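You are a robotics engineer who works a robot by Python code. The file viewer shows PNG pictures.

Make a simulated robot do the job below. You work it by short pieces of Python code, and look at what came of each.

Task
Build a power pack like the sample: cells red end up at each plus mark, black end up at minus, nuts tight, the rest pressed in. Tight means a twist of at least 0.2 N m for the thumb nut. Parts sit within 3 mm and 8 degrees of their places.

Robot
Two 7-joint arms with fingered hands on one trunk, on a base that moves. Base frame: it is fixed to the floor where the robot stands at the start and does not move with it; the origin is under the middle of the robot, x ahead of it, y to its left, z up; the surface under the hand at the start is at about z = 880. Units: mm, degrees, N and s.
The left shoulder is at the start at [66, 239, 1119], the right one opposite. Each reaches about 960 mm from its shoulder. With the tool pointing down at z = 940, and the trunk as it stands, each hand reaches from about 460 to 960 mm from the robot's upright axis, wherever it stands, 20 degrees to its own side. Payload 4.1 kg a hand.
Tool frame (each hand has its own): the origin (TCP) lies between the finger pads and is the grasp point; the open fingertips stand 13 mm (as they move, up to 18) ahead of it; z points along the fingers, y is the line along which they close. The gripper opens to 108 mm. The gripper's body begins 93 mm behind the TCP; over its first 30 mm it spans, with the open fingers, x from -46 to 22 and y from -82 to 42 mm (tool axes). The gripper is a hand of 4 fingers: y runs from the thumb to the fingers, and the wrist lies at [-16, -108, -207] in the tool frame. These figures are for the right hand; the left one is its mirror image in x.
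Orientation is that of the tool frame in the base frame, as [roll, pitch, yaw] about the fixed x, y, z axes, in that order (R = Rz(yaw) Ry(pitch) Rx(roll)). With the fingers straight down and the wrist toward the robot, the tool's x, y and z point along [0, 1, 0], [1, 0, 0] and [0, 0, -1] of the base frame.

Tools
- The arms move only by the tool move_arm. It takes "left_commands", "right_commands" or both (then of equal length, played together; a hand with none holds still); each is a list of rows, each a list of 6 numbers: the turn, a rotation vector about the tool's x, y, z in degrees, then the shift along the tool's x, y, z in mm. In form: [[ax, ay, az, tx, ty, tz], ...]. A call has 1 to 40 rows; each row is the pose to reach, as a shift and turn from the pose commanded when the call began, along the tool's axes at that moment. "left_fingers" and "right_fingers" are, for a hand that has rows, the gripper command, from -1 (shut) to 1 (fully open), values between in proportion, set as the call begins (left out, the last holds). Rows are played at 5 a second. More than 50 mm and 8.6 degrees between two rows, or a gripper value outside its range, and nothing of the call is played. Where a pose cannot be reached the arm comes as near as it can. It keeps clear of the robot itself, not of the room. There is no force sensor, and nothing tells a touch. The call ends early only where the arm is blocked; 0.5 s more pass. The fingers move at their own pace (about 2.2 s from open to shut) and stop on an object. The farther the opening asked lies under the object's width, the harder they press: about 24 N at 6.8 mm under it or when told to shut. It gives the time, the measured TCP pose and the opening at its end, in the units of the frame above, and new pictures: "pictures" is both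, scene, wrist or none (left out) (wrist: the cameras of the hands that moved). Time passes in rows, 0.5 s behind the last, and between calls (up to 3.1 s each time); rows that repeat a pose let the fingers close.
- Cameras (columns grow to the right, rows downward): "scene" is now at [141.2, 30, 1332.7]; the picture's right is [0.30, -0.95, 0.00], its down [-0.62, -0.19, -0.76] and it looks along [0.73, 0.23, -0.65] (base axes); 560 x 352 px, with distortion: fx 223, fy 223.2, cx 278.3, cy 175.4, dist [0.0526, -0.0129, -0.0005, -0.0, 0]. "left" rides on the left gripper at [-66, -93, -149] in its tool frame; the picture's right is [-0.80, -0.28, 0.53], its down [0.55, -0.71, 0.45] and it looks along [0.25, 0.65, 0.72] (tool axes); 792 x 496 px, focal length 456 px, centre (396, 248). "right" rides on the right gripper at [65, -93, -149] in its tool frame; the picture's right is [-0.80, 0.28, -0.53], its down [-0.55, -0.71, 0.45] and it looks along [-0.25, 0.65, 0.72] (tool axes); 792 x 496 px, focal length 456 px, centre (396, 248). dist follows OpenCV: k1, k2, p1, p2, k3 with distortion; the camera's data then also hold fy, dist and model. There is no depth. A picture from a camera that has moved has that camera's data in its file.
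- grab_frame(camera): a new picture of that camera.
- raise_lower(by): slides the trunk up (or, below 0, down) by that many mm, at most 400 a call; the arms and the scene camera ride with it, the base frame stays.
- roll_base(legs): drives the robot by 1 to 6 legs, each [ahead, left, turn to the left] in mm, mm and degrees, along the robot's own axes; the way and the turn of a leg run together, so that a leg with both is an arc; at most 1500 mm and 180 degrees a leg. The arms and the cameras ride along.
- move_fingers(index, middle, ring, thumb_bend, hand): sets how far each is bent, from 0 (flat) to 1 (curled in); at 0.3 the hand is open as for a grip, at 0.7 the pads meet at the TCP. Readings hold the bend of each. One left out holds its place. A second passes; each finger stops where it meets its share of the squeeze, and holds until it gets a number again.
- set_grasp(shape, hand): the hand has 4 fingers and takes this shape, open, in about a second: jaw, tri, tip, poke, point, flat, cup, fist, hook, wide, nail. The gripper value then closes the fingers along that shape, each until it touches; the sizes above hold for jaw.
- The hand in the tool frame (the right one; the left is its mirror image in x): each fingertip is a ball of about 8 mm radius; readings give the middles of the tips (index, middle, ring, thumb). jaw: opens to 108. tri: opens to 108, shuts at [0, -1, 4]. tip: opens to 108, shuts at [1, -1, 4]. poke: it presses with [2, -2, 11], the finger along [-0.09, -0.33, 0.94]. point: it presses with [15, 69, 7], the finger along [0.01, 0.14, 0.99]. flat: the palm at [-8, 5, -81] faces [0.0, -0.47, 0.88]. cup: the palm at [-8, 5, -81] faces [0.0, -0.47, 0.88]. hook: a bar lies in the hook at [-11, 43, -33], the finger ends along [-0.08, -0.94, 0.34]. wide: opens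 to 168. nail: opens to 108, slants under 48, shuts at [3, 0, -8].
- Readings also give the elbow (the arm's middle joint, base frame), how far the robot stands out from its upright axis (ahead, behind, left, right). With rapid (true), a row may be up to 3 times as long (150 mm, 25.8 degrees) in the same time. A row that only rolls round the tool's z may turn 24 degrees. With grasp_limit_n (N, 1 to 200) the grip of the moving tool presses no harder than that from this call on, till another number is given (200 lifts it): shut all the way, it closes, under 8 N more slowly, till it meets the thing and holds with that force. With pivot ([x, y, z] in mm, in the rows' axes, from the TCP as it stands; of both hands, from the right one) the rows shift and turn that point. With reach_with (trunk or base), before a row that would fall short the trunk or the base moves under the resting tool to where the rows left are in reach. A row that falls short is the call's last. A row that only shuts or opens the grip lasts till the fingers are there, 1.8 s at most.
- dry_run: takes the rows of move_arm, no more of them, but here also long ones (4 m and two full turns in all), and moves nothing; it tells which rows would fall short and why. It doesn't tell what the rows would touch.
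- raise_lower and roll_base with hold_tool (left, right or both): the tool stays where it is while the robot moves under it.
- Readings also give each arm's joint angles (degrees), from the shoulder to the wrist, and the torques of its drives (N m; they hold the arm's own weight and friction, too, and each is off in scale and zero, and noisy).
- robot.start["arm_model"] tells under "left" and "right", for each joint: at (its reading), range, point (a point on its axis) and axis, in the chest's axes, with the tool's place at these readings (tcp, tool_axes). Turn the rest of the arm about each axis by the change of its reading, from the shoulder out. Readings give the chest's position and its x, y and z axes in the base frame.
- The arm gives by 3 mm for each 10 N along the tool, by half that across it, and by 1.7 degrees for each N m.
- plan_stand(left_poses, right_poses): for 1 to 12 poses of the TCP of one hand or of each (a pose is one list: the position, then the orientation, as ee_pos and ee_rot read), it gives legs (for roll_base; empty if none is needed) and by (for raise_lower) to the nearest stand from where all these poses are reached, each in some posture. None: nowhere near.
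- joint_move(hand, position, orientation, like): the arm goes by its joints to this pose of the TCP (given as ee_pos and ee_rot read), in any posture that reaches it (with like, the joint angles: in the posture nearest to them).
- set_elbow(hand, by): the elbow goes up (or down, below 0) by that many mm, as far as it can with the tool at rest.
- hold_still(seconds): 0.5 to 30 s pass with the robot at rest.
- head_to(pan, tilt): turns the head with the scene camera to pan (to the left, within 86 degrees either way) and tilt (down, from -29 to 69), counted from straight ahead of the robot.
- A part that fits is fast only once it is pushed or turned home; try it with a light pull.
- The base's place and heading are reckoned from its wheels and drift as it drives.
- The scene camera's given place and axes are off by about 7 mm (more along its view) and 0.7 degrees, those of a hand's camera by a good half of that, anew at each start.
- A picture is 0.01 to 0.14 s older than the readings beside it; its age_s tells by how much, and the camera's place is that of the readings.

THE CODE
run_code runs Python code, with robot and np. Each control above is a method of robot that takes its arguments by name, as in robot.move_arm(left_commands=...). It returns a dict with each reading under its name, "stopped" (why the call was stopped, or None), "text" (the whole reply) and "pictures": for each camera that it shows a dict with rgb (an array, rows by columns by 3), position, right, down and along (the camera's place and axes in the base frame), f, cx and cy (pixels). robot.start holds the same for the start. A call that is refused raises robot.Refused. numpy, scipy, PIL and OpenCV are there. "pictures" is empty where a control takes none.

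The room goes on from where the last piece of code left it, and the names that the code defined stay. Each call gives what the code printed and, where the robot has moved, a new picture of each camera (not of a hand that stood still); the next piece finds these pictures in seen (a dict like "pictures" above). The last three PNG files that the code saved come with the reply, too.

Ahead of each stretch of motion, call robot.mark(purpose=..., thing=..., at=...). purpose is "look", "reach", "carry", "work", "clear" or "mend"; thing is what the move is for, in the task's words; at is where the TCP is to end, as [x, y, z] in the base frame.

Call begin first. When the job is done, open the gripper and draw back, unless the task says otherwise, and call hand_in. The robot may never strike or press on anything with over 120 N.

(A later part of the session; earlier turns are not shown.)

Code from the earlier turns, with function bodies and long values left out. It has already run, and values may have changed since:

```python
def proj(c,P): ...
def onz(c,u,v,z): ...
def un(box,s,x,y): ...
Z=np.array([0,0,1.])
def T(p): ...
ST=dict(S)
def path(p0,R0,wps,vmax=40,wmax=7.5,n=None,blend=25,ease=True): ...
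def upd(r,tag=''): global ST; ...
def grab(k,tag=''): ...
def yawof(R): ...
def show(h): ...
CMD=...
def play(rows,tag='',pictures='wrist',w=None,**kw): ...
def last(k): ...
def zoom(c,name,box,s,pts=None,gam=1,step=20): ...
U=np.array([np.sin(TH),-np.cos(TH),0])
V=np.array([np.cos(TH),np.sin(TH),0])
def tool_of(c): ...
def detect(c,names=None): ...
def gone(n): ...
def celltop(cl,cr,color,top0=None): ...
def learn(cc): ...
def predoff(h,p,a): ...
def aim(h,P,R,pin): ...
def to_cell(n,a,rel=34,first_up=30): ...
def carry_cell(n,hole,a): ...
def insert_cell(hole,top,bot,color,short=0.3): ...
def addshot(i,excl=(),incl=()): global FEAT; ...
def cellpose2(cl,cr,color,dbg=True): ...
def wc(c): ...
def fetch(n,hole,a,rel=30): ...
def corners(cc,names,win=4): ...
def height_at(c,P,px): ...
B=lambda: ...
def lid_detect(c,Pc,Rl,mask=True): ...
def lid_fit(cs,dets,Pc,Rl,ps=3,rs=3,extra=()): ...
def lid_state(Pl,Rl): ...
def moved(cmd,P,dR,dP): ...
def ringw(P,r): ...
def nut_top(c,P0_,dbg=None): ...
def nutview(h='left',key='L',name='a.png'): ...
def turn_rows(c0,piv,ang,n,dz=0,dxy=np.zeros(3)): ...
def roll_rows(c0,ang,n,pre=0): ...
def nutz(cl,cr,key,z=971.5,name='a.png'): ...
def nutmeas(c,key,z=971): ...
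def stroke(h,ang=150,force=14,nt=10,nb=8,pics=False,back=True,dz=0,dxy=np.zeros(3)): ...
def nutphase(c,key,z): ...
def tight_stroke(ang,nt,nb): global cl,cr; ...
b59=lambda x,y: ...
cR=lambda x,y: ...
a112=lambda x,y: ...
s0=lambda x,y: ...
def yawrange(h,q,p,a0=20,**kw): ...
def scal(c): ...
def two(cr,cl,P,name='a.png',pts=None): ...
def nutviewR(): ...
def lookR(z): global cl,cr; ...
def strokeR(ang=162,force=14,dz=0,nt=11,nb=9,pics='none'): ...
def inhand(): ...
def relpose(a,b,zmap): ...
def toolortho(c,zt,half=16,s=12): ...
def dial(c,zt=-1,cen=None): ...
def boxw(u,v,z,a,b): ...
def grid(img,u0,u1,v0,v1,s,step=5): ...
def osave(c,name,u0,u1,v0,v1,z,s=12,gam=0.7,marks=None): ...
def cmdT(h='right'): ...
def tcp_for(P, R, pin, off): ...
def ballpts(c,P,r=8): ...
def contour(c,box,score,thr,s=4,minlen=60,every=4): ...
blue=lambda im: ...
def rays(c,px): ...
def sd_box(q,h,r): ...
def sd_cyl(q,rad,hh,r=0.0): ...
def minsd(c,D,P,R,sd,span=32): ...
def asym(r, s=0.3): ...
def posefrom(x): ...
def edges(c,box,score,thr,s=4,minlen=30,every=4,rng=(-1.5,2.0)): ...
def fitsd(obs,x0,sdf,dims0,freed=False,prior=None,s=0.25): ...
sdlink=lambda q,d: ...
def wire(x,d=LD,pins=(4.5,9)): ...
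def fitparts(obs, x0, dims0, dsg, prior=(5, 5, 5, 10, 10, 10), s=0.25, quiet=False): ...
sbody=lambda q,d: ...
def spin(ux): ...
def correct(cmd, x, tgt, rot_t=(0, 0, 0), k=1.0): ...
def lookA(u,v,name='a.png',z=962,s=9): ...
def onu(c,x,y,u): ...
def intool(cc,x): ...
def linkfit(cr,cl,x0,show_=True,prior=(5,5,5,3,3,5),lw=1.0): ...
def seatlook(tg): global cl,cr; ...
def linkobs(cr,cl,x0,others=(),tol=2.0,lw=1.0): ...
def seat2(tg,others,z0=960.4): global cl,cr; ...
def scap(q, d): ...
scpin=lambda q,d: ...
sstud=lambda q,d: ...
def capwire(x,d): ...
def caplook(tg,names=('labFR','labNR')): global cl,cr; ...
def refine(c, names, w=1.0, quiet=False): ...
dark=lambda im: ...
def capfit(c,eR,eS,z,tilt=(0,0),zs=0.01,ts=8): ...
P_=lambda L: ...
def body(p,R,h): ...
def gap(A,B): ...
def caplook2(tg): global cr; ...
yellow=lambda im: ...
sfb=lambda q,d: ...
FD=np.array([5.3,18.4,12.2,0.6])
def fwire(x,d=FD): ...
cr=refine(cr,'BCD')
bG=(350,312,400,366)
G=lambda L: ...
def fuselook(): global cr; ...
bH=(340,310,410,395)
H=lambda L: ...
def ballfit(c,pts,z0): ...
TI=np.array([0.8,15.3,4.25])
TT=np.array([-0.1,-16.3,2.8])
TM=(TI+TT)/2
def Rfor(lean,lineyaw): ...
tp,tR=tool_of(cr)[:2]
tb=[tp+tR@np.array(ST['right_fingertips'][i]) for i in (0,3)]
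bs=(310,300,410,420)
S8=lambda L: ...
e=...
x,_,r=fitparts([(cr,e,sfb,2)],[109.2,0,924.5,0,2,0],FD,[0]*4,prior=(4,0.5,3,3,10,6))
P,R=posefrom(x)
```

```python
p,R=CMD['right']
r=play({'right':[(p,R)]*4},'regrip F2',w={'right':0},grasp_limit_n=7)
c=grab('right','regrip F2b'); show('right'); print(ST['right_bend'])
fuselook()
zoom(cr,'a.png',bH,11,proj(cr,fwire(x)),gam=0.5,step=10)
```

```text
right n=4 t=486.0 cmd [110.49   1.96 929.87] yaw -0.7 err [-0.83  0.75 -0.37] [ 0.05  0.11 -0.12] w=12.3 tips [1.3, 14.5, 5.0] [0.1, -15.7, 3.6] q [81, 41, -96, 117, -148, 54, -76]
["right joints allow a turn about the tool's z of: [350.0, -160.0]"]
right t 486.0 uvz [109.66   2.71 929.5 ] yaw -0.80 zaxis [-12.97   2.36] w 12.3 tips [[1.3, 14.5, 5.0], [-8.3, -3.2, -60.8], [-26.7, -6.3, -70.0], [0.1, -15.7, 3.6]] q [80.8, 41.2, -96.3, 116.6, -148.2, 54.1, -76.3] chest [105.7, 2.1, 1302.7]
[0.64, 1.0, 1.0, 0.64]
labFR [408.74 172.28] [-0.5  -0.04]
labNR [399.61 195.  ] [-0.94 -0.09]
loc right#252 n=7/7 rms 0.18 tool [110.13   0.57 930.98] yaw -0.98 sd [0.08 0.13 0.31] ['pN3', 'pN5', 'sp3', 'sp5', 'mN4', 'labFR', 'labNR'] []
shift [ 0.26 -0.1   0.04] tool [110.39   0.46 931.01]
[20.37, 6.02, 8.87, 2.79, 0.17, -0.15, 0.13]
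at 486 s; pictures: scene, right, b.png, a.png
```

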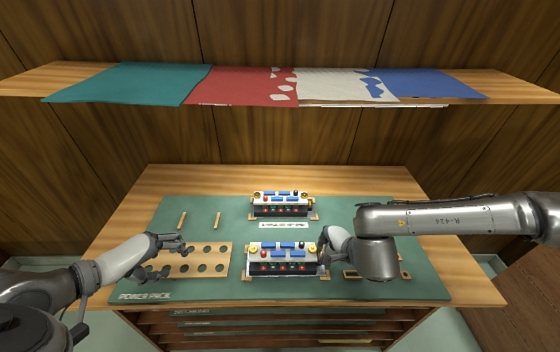

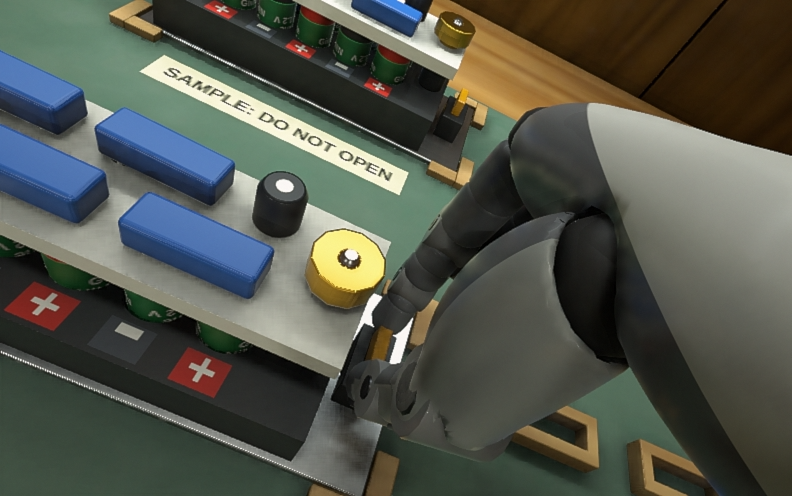

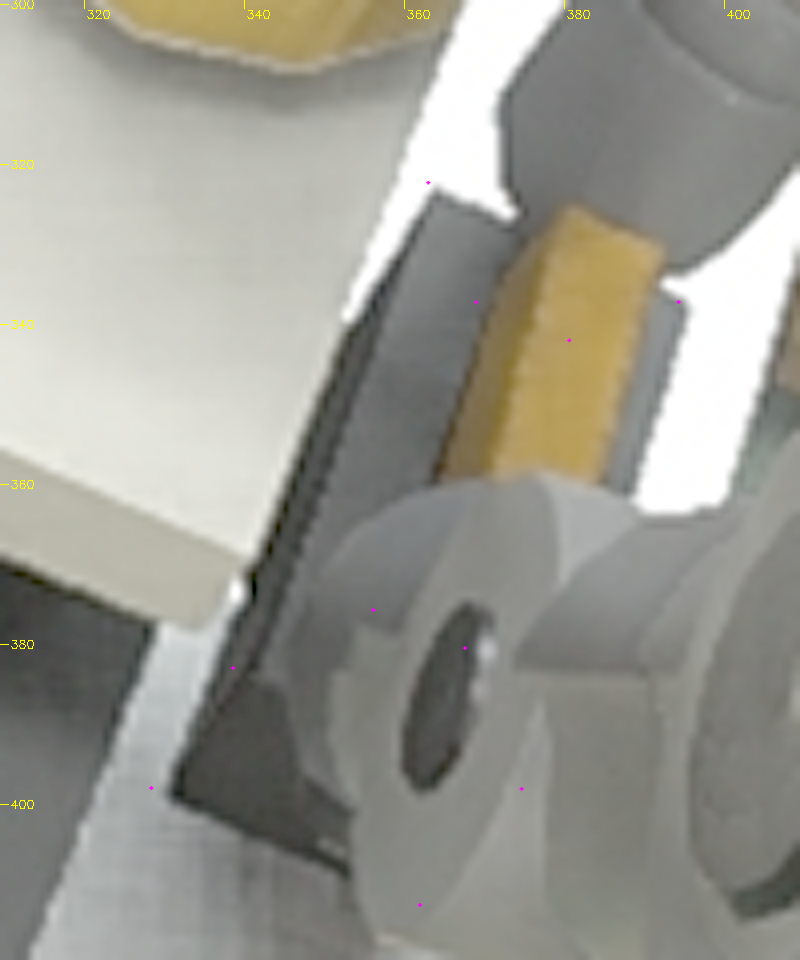

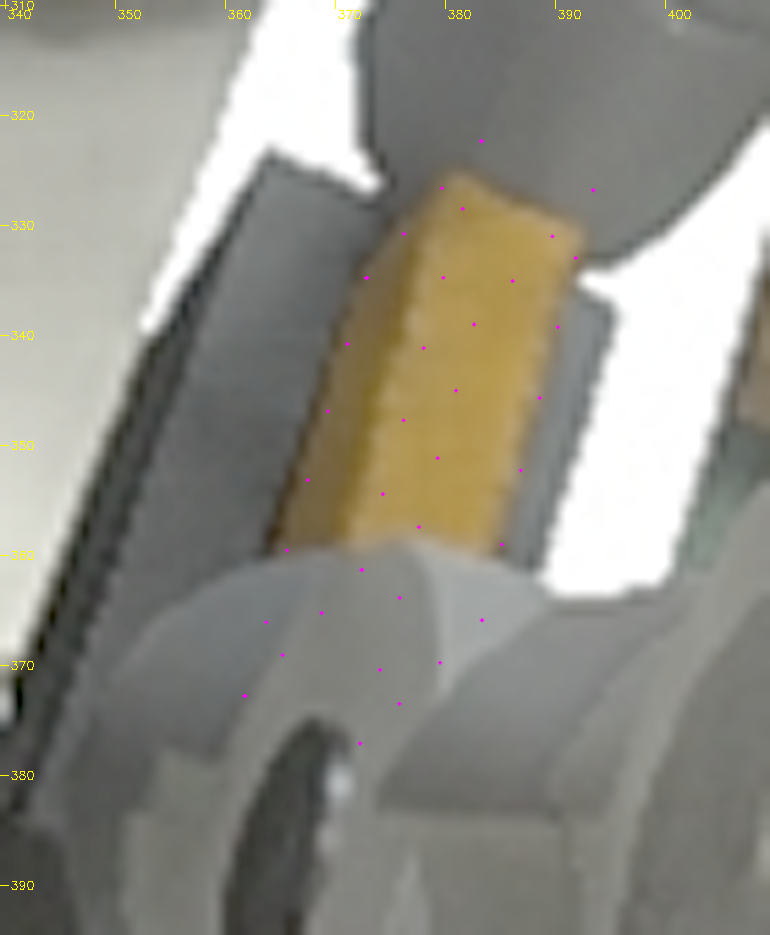

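```python
p,R=CMD['right']; pS=p.copy()
r=play({'right':[(p,R),(p+Z*2,R),(p+Z*4.5,R),(p+Z*5.5,R)]},'F clear',w={'right':0},grasp_limit_n=16)
show('right')
fuselook()
zoom(cr,'a.png',bG,18,gam=0.5,step=10)
```

```text
right n=4 t=487.3 cmd [110.49   1.96 935.37] yaw -0.7 err [1.83 0.83 0.53] [-0.15  0.21 -0.07] w=12.9 tips [1.7, 13.4, 4.6] [0.1, -15.7, 3.6] q [81, 42, -96, 117, -148, 54, -76]
["right joints allow a turn about the tool's z of: [350.0, -160.0]"]
right t 487.3 uvz [112.31   2.79 935.9 ] yaw -0.76 zaxis [-13.07   2.16] w 12.9 tips [[1.7, 13.4, 4.6], [-9.7, -1.8, -63.0], [-26.7, -4.6, -70.7], [0.1, -15.7, 3.6]] q [81.3, 41.6, -96.1, 116.9, -147.5, 54.1, -76.5] chest [105.3, 2.0, 1302.8]
labFR [405.04 177.44] [-0.36  0.13]
labNR [395.79 200.15] [-0.74 -0.29]
loc right#253 n=8/8 rms 0.18 tool [110.83   0.41 936.37] yaw -0.95 sd [0.08 0.13 0.31] tool-cmd [ 0.34 -1.55  0.99] [-0.11  0.21 -0.27] ['pN3', 'pN5', 'sp1', 'sp3', 'sp5', 'mN4', 'labFR', 'labNR'] []
shift [ 0.23 -0.12 -0.  ] tool [111.06   0.29 936.37]
[21.34, 6.46, 8.79, 1.59, 0.1, -0.15, 0.1]
at 487 s; pictures: scene, right, b.png, a.png
```

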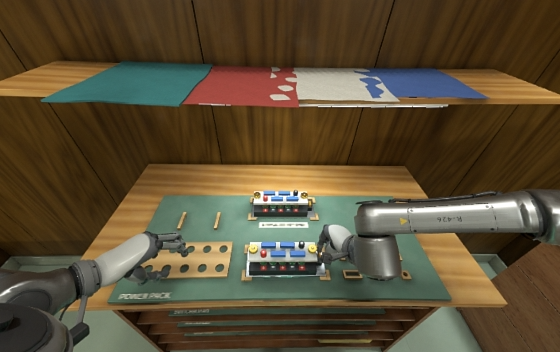

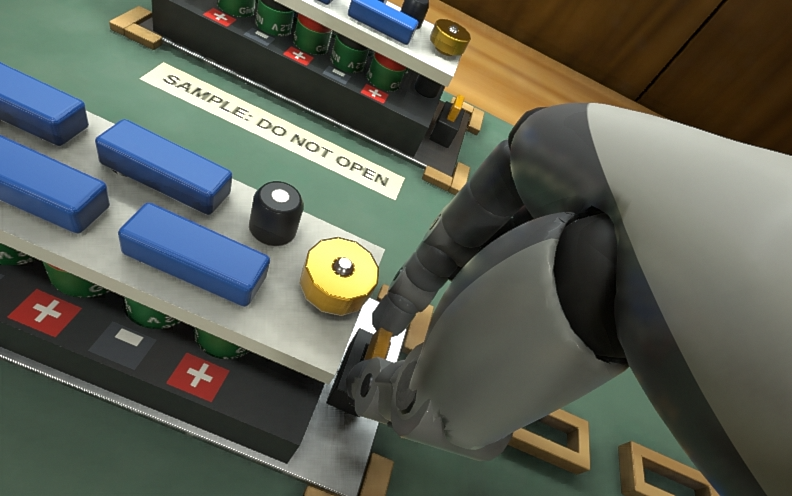

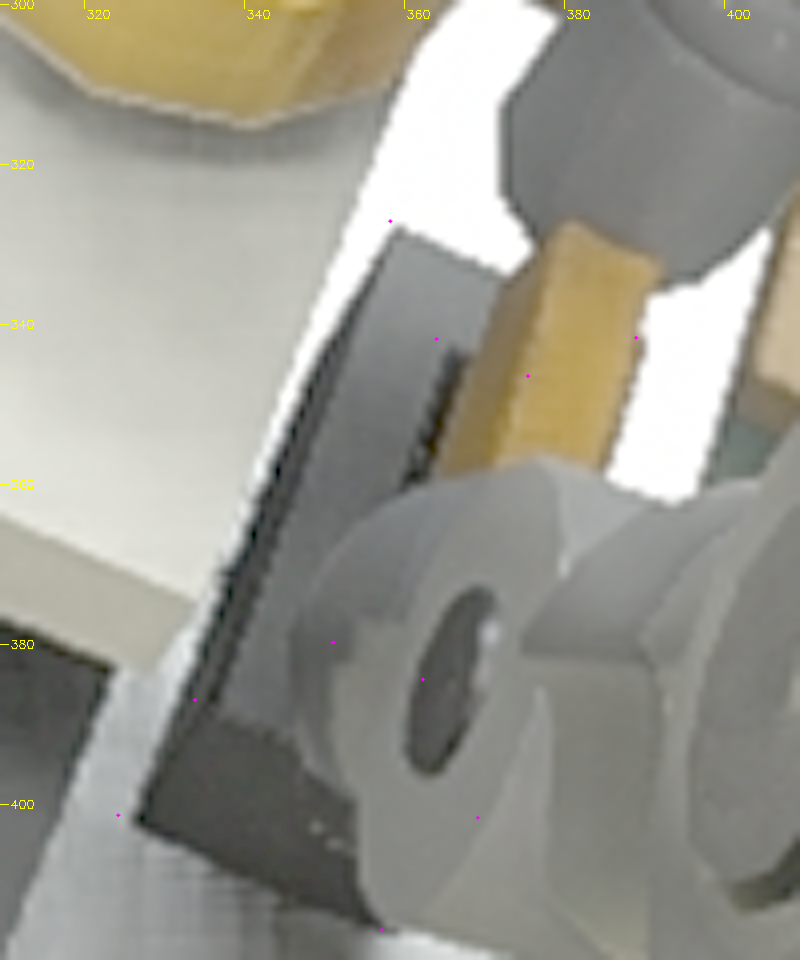

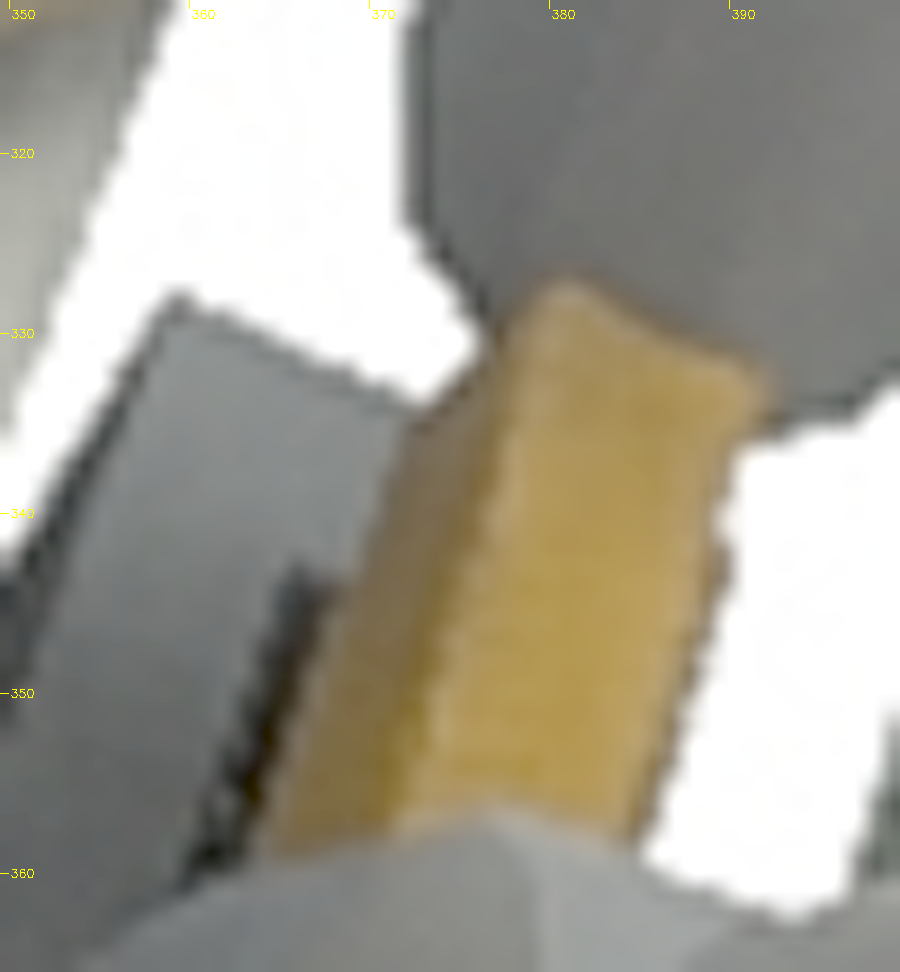

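```python
e=G([(545,292),(572,278),(765,375),(772,400),(735,470),(712,570),(680,690),(648,800),(485,360),(440,400),(400,445),(375,525),(340,620),(305,715),(275,800),(255,850)])
x,_,r=fitparts([(cr,e,sfb,2)],[109.7,-0.2,929.4,0,2,1],FD,[0]*4,prior=(4,0.5,0.4,2,8,4)); print(np.round(r,2),intool(cr,x))
print('slot FL',T(onz(cr,*G([(293,562)])[0],914.5)),'left edge',T(onz(cr,*G([(185,865)])[0],914.5)))
P,R=posefrom(x); print('blade tip',T(P-R[:,2]*13.0),'top',T(P+R[:,2]*6))
```

```text
fit [109.76  -0.83 929.11  -0.61   3.08  -0.23] dims [ 5.3 18.4 12.2  0.6] sd [0.08 0.41 0.38 1.88 0.64 0.8 ] inl 15 / 16
[-0.28 -0.54 -0.33 -0.02 -0.32 -0.13  0.01  0.08 -0.22 -0.01  0.05 -0.03 -0.01  0.01 -0.    0.04] [-0.4  -1.4   7.31]
slot FL [106.58   9.23 914.5 ] left edge [106.62   0.8  914.5 ]
blade tip [109.06  -0.97 916.13] top [110.08  -0.77 935.1 ]
at 487 s; pictures: none, as the robot has not moved
```

```python
xN=np.array([109.76,-0.65,929.2,0,3.0,0.3])
pe,Re=correct(CMD['right'],xN,[109.35,0.1,920.5],(0,0.7,0.3))
print(T(pe),yawof(Re))
robot.mark(purpose='work',thing='fuse',at=[float(a) for a in pe])
r=play({'right':[(pe+Z*d,Re) for d in (8.5,7,5.5,4,3)]},'F in3')
fuselook()
lag=T(tool_of(cr)[0])[2]-T(CMD['right'][0])[2]; print('lag',lag)
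if lag<2.3:
    r=play({'right':[(pe+Z*d,Re) for d in (1,-1.5,-4,-6.5,-6.5)]},'F press2')
    fuselook()
zoom(cr,'a.png',bG,18,proj(cr,fwire([109.2,0.0,920.5,0,0,0])),gam=0.5,step=10)
show('right')
```

```text
[109.83   2.71 926.7 ] -0.5901134673818139
right n=5 t=488.8 cmd [109.83   2.71 929.7 ] yaw -0.6 err [-0.46  1.04  2.4 ] [ 0.04  0.01 -0.12] w=13.2 tips [1.7, 13.4, 4.6] [0.1, -15.7, 3.6] q [82, 40, -97, 117, -147, 57, -77]
["right joints allow a turn about the tool's z of: [350.0, -160.0]"]
labFR [406.55 172.88] [-0.79  0.32]
labNR [397.33 195.52] [-1.17  0.04]
loc right#254 n=7/7 rms 0.20 tool [109.49   0.57 932.6 ] yaw -0.89 sd [0.08 0.12 0.34] tool-cmd [-0.34 -2.13  2.91] [ 0.06 -0.23 -0.3 ] ['pN3', 'pN5', 'sp3', 'sp5', 'mN4', 'labFR', 'labNR'] []
shift [ 0.31 -0.1   0.02] tool [109.8    0.47 932.62]
[19.1, 6.53, 7.11, 1.05, 0.1, 0.09, 0.08]
lag 2.92644967000399
right t 488.8 uvz [109.37   3.75 932.1 ] yaw -0.71 zaxis [-10.62   2.35] w 13.2 tips [[1.7, 13.4, 4.6], [-9.7, -1.8, -63.0], [-26.7, -4.6, -70.7], [0.1, -15.7, 3.6]] q [81.8, 39.9, -96.6, 116.6, -147.4, 56.8, -77.0] chest [105.0, 2.0, 1302.7]
at 489 s; pictures: scene, right, b.png, a.png
```

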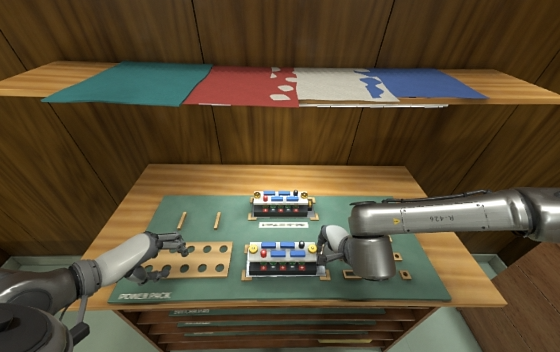

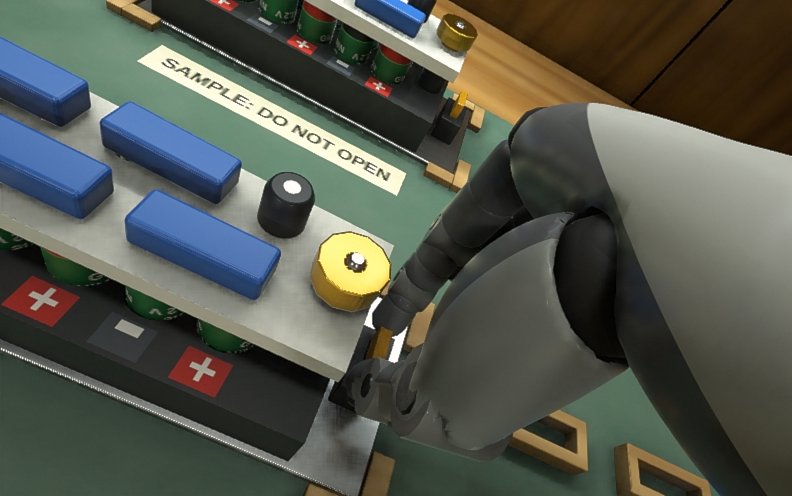

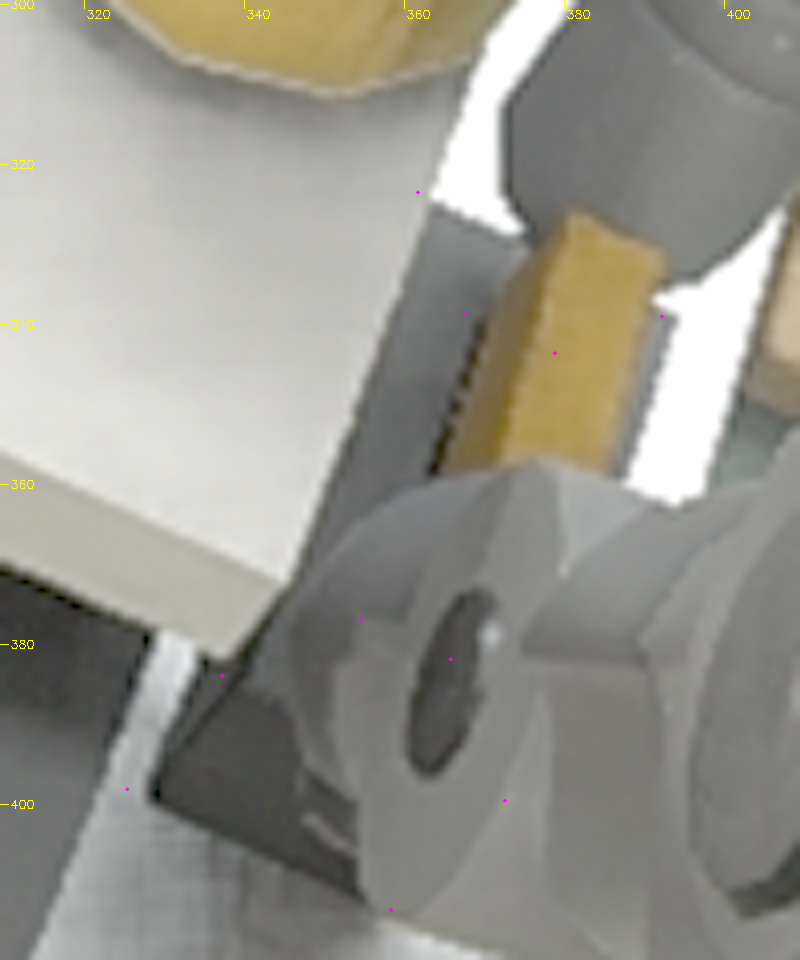

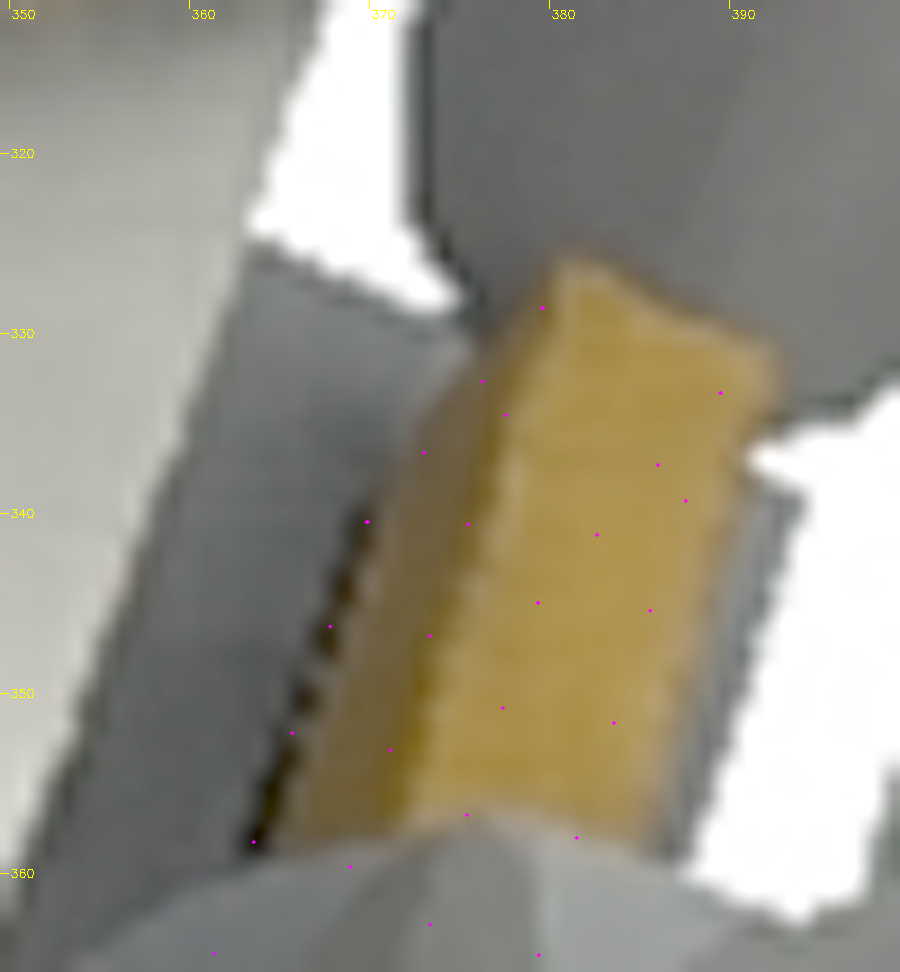

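```python
e=G([(555,265),(582,252),(772,345),(783,375),(750,450),(718,560),(686,680),(655,810),(490,335),(445,385),(412,430),(385,510),(352,600),(320,695),(290,790),(270,850)])
x,_,r=fitparts([(cr,e,sfb,2)],[109.3,-0.2,925.5,0,1,0],FD,[0]*4,prior=(4,0.5,0.4,2,8,4)); print(np.round(r,2),intool(cr,x))
print('slot FL',T(onz(cr,*G([(355,505)])[0],914.5)),'left edge',T(onz(cr,*G([(240,850)])[0],914.5)))
P,R=posefrom(x); print('blade tip',T(P-R[:,2]*13.0),'top',T(P+R[:,2]*6))
```

```text
fit [109.01  -0.47 925.36   0.17  -0.15   1.07] dims [ 5.3 18.4 12.2  0.6] sd [0.1  0.38 0.37 1.77 0.62 0.82] inl 15 / 16
[-0.16 -0.44 -0.36  0.06 -0.16 -0.15 -0.08  0.07 -0.02  0.06  0.   -0.07  0.    0.02 -0.02 -0.01] [-0.55 -1.24  7.24]
slot FL [106.61   9.25 914.5 ] left edge [106.78  -0.17 914.5 ]
blade tip [109.04  -0.43 912.36] top [108.99  -0.48 931.36]
at 489 s; pictures: none, as the robot has not moved
```

```python
pe=pe+0.3*V+0.15*U
r=play({'right':[(pe+Z*d,Re) for d in (1,-1.5,-4.5,-7,-7)]},'F press2')
fuselook(); crFP=cr
zoom(cr,'a.png',bG,18,proj(cr,fwire([109.2,0.0,920.5,0,0,0])),gam=0.5,step=10)
show('right')
```

```text
right n=5 t=490.3 cmd [109.98   3.01 919.7 ] yaw -0.6 err [-0.76 -1.    6.8 ] [ 0.33  0.01 -0.07] w=13.5 tips [1.7, 13.4, 4.6] [0.1, -15.7, 3.6] q [81, 40, -97, 116, -148, 57, -77]
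["right joints allow a turn about the tool's z of: [350.0, -160.0]"]
labFR [409.91 167.73] [-0.35  0.22]
labNR [400.8  190.33] [-1.05 -0.36]
loc right#255 n=7/7 rms 0.24 tool [109.36   1.06 926.44] yaw -0.87 sd [0.08 0.12 0.3 ] tool-cmd [-0.62 -1.94  6.75] [ 0.24 -0.13 -0.29] ['pN3', 'pN5', 'sp3', 'sp5', 'mN4', 'labFR', 'labNR'] []
shift [ 0.26 -0.14  0.03] tool [109.62   0.92 926.47]
[15.45, 5.0, 3.27, 1.74, 0.82, 0.33, -0.1]
right t 490.3 uvz [109.22   2.01 926.5 ] yaw -0.66 zaxis [-10.62   2.63] w 13.5 tips [[1.7, 13.4, 4.6], [-9.7, -1.8, -63.0], [-26.7, -4.6, -70.7], [0.1, -15.7, 3.6]] q [81.0, 39.6, -96.7, 116.1, -148.5, 56.7, -76.9] chest [101.6, 1.6, 1303.9]
at 490 s; pictures: scene, right, b.png, a.png
```

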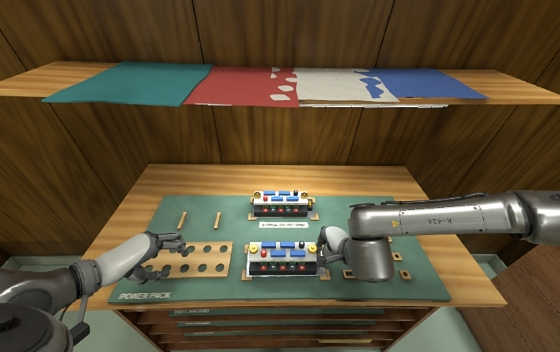

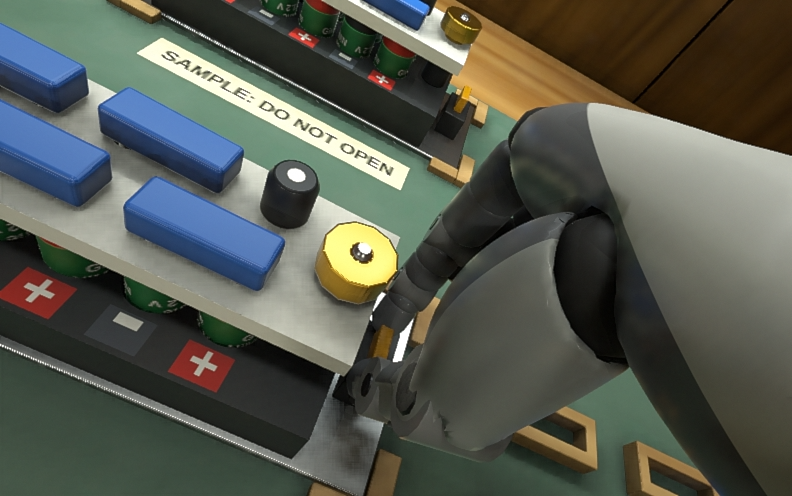

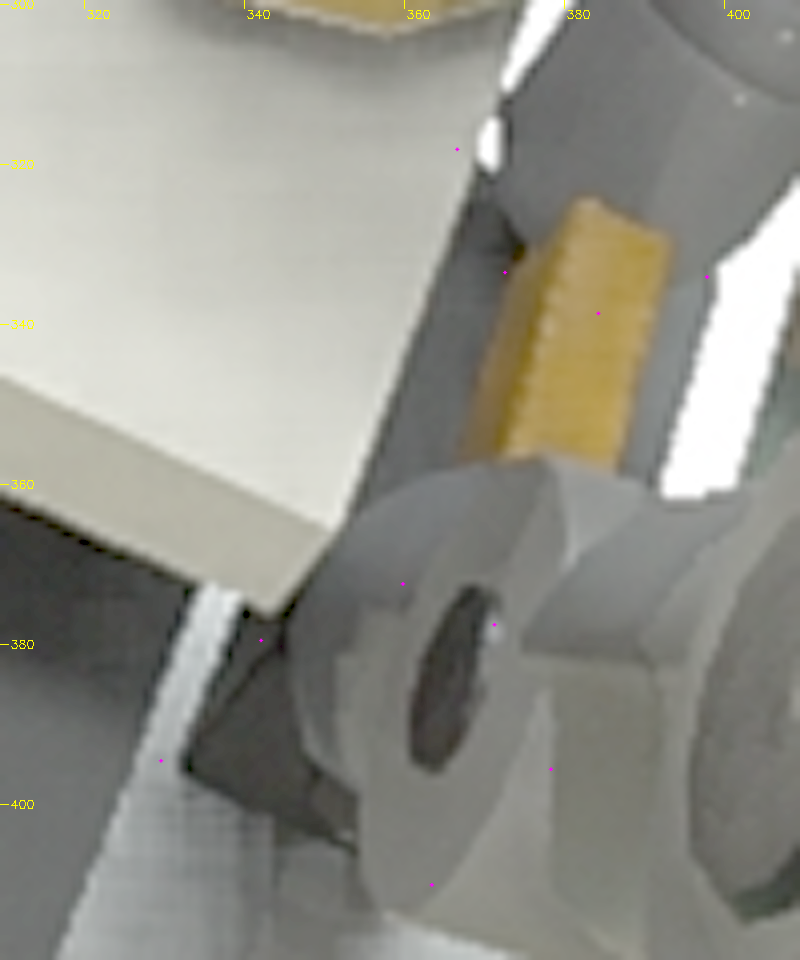

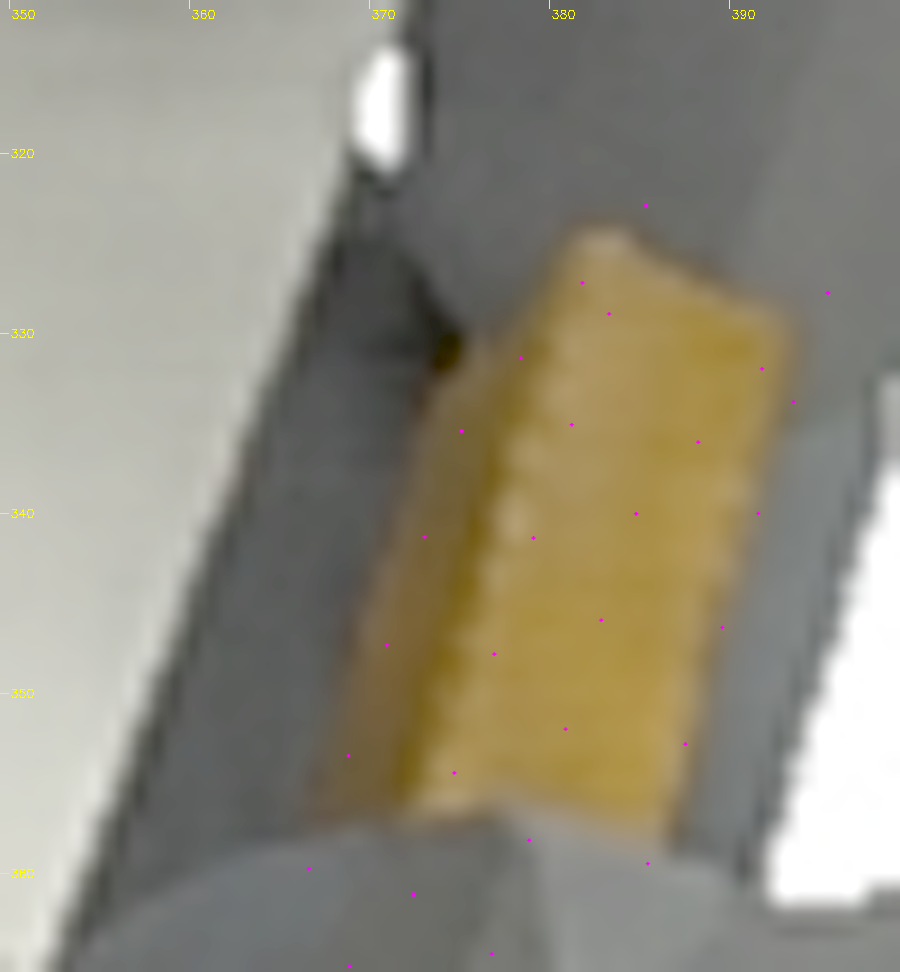

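```python
import inspect
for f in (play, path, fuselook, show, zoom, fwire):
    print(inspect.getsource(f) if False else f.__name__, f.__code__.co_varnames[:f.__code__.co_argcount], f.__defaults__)
print(T(pe), T(CMD['right'][0]))
show('right')
print(bG,bH)
```

```text
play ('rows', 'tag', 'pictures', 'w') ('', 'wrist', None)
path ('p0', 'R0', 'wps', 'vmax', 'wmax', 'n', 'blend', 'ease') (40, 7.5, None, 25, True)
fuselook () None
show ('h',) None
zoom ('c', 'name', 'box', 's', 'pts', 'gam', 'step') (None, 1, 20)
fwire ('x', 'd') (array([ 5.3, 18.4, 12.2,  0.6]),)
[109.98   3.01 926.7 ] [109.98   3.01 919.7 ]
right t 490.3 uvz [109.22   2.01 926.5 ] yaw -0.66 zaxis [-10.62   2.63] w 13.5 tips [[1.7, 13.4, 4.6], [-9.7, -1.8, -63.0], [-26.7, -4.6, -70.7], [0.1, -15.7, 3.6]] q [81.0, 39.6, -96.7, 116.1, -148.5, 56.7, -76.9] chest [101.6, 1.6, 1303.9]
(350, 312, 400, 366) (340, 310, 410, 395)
at 490 s; pictures: none, as the robot has not moved
```

```python
robot.mark(purpose='work', thing='fuse', at=[float(x) for x in pe+Z*1.2])
r=play({'right':[(pe+Z*d,Re) for d in (-3.5,0.2,1.2)]},'pullf')
fuselook()
```

```text
right n=3 t=491.4 cmd [109.98   3.01 927.9 ] yaw -0.6 err [-0.83  0.71  0.7 ] [ 0.03 -0.09 -0.12] w=13.2 tips [1.7, 13.4, 4.6] [0.1, -15.7, 3.6] q [81, 40, -97, 116, -148, 57, -77]
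["right joints allow a turn about the tool's z of: [350.0, -160.0]"]
labFR [408.85 168.41] [-0.62  0.13]
labNR [399.64 191.15] [-0.9  -0.34]
loc right#256 n=7/7 rms 0.19 tool [109.62   1.22 928.16] yaw -0.92 sd [0.08 0.12 0.31] tool-cmd [-0.36 -1.78  0.26] [-0.06 -0.21 -0.34] ['pN3', 'pN5', 'sp3', 'sp5', 'mN4', 'labFR', 'labNR'] []
shift [ 0.27 -0.11 -0.  ] tool [109.88   1.11 928.15]
[21.41, 5.91, 9.83, 2.34, -0.32, -0.04, 0.13]
at 491 s; pictures: scene, a.png, b.png
```

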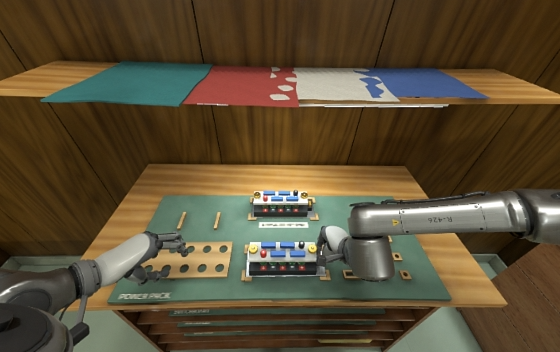

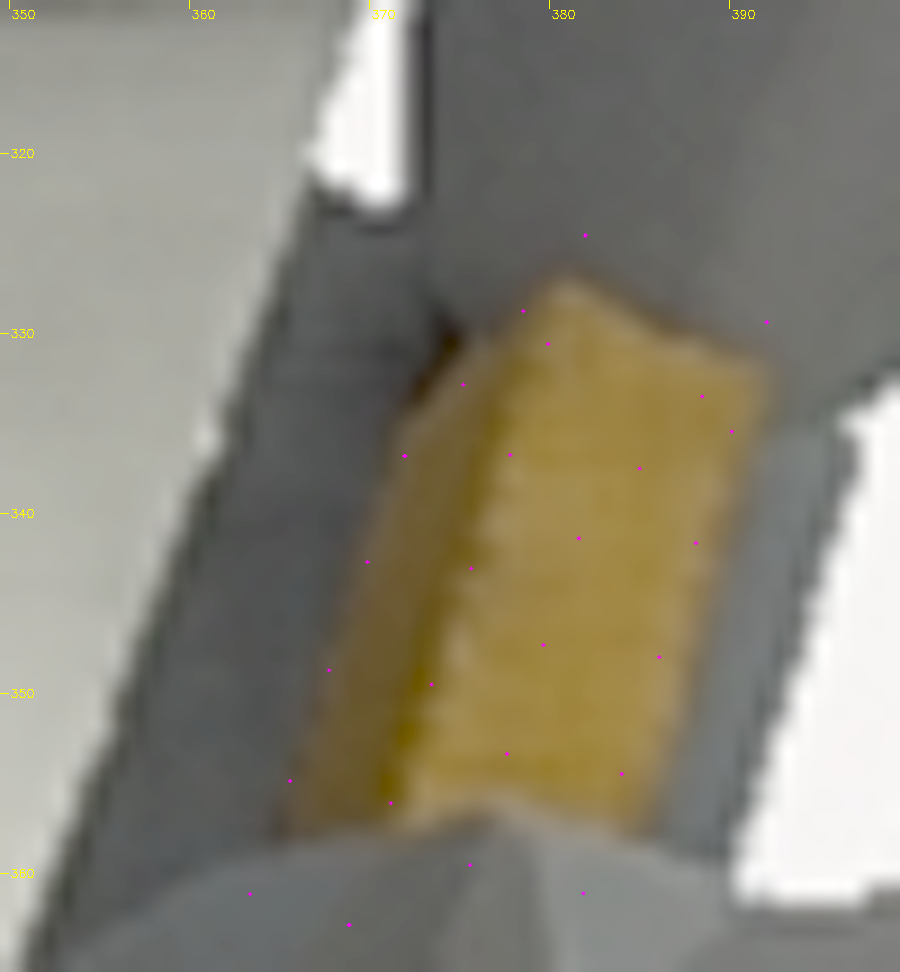

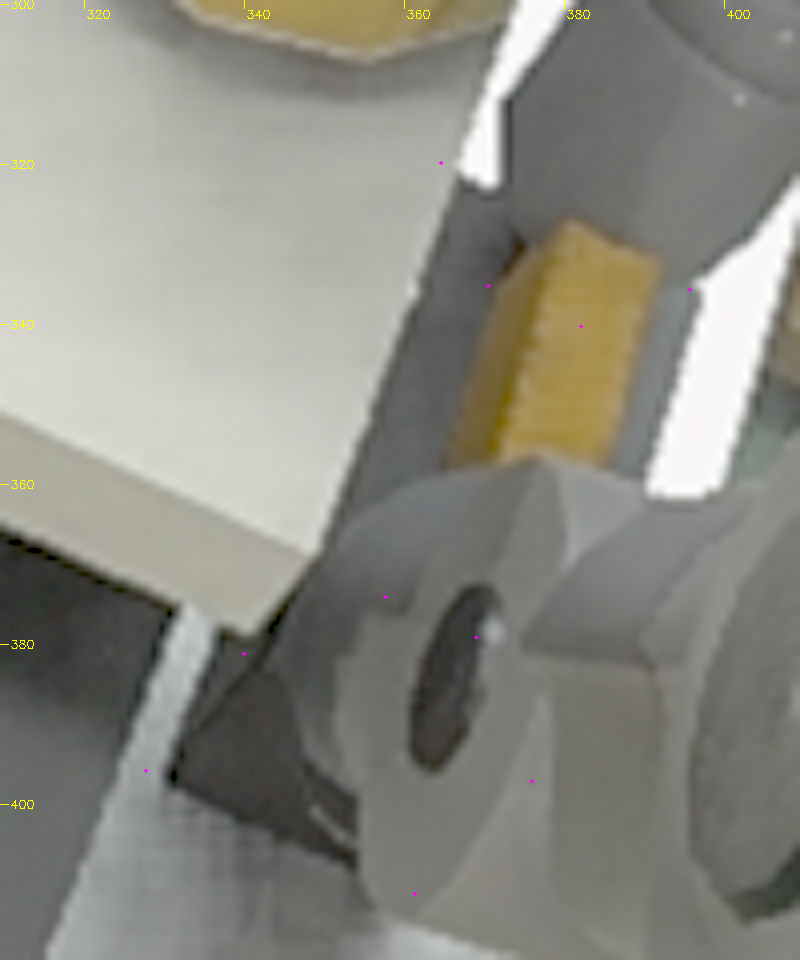

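```python
cpull=cr
robot.mark(purpose='clear', thing='fuse', at=[float(x) for x in pe+Z*1.2])
r=play({'right':[(pe+Z*1.2,Re)]*2},'relf',w={'right':30})
fuselook()
```

```text
right n=2 t=493.0 cmd [109.98   3.01 927.9 ] yaw -0.6 err [-0.45 -0.05 -0.3 ] [ 0.03 -0.09 -0.12] w=30.5 tips [0.2, 24.0, 4.1] [-1.5, -24.3, 2.5] q [81, 40, -97, 116, -148, 57, -77]
["right joints allow a turn about the tool's z of: [350.0, -160.0]"]
labFR [408.2  169.19] [-0.42  0.23]
labNR [399.01 191.86] [-0.93 -0.22]
loc right#257 n=7/7 rms 0.19 tool [109.7    0.85 929.04] yaw -0.90 sd [0.08 0.11 0.3 ] tool-cmd [-0.28 -2.16  1.15] [ 0.01 -0.19 -0.32] ['pN3', 'pN5', 'sp3', 'sp5', 'mN4', 'labFR', 'labNR'] []
shift [ 0.27 -0.14  0.05] tool [109.97   0.71 929.09]
[20.4, 6.12, 9.29, 2.47, -0.02, -0.12, 0.16]
at 493 s; pictures: scene, right, a.png, b.png
```

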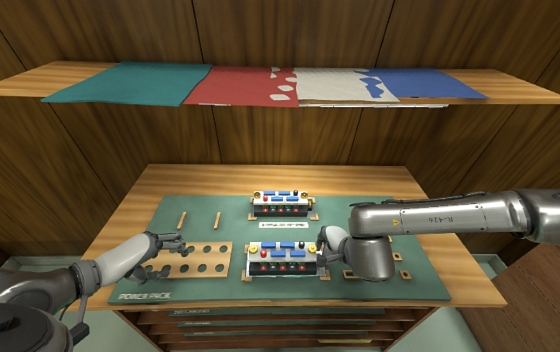

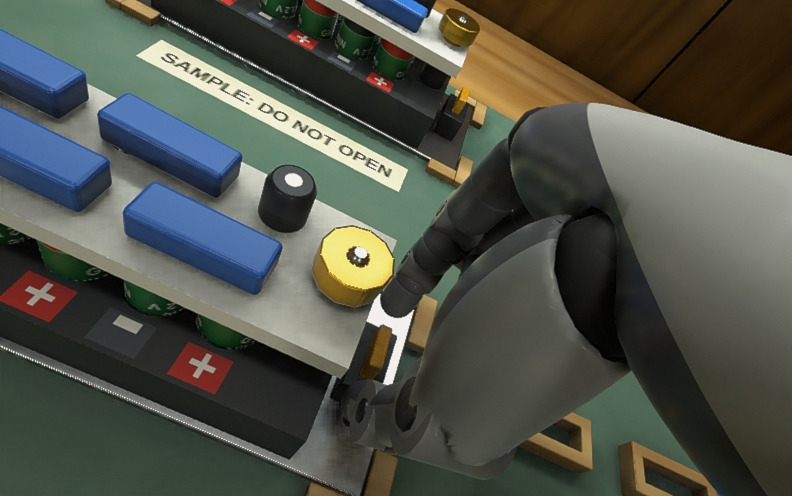

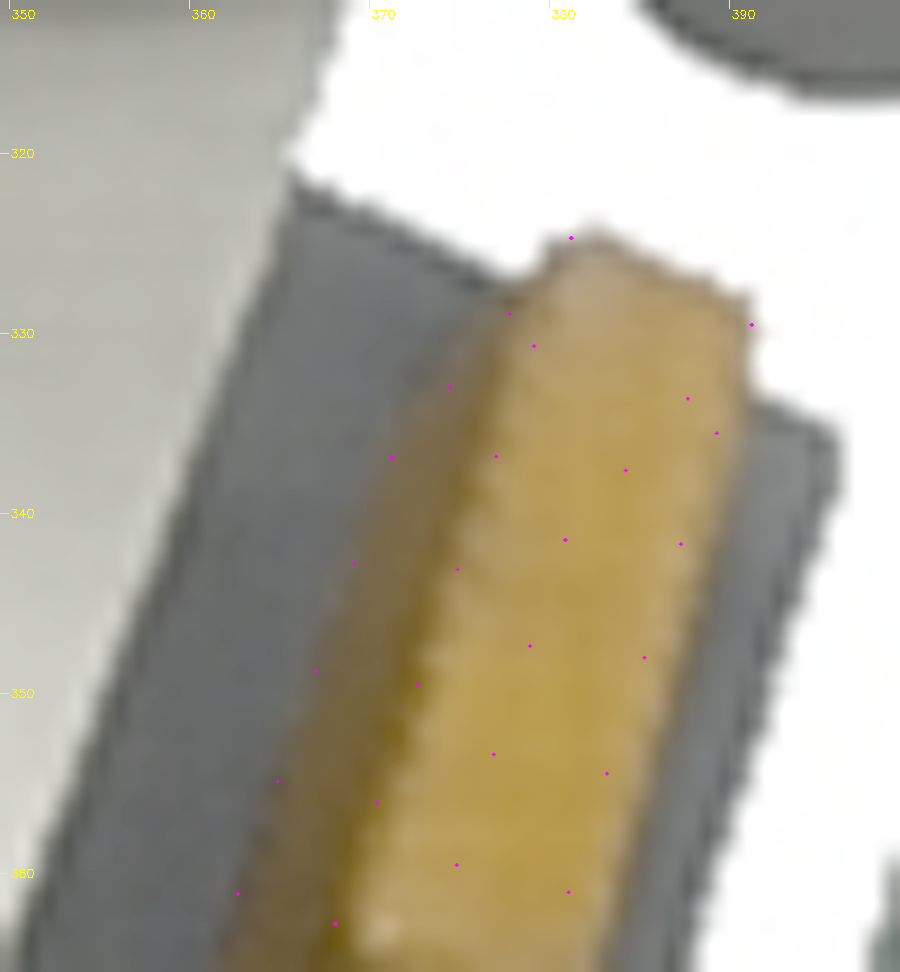

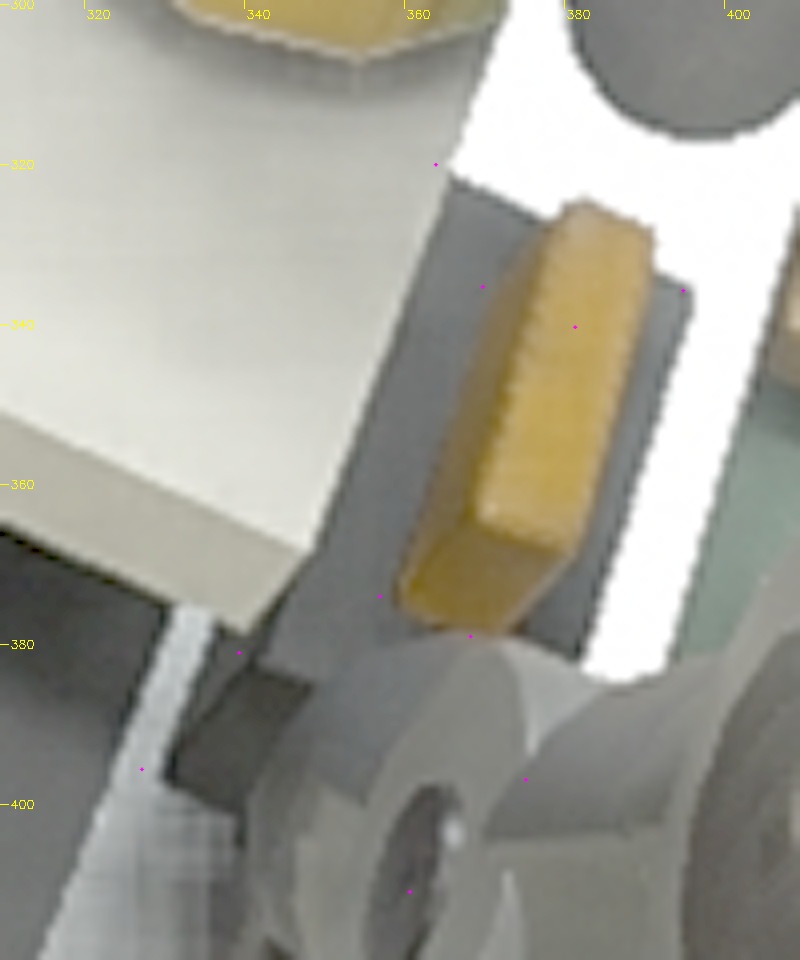

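```python
p0,R0=CMD['right']
pa=p0+U*8+Z*28
pb=p0+U*22+Z*62-V*8
rows=path(p0,R0,[(pa,R0),(pb,R0)],vmax=20,blend=12)
print([np.round(T(p),1) for p,_ in rows])
robot.mark(purpose='clear', thing='fuse', at=[float(x) for x in pb])
r=play({'right':rows},'outf')
c=last('right')
from PIL import Image
Image.fromarray(c['rgb']).resize((1584,992),Image.LANCZOS).save('a.png')
```

```text
[array([112.7,   3. , 937.6]), array([118. ,   2.4, 955. ]), array([124.5,  -0.7, 971.7]), array([129.6,  -3.6, 984.1]), array([132. ,  -5. , 989.9])]
right n=5 t=494.4 cmd [131.98  -4.99 989.9 ] yaw -0.6 err [0.05 0.18 1.7 ] [ 0.13  0.01 -0.14] w=30.5 tips [0.2, 24.0, 4.1] [-1.5, -24.3, 2.5] q [87, 46, -96, 122, -141, 56, -79]
["right joints allow a turn about the tool's z of: [310.0, -160.0]"]
at 494 s; pictures: scene, right, a.png
```

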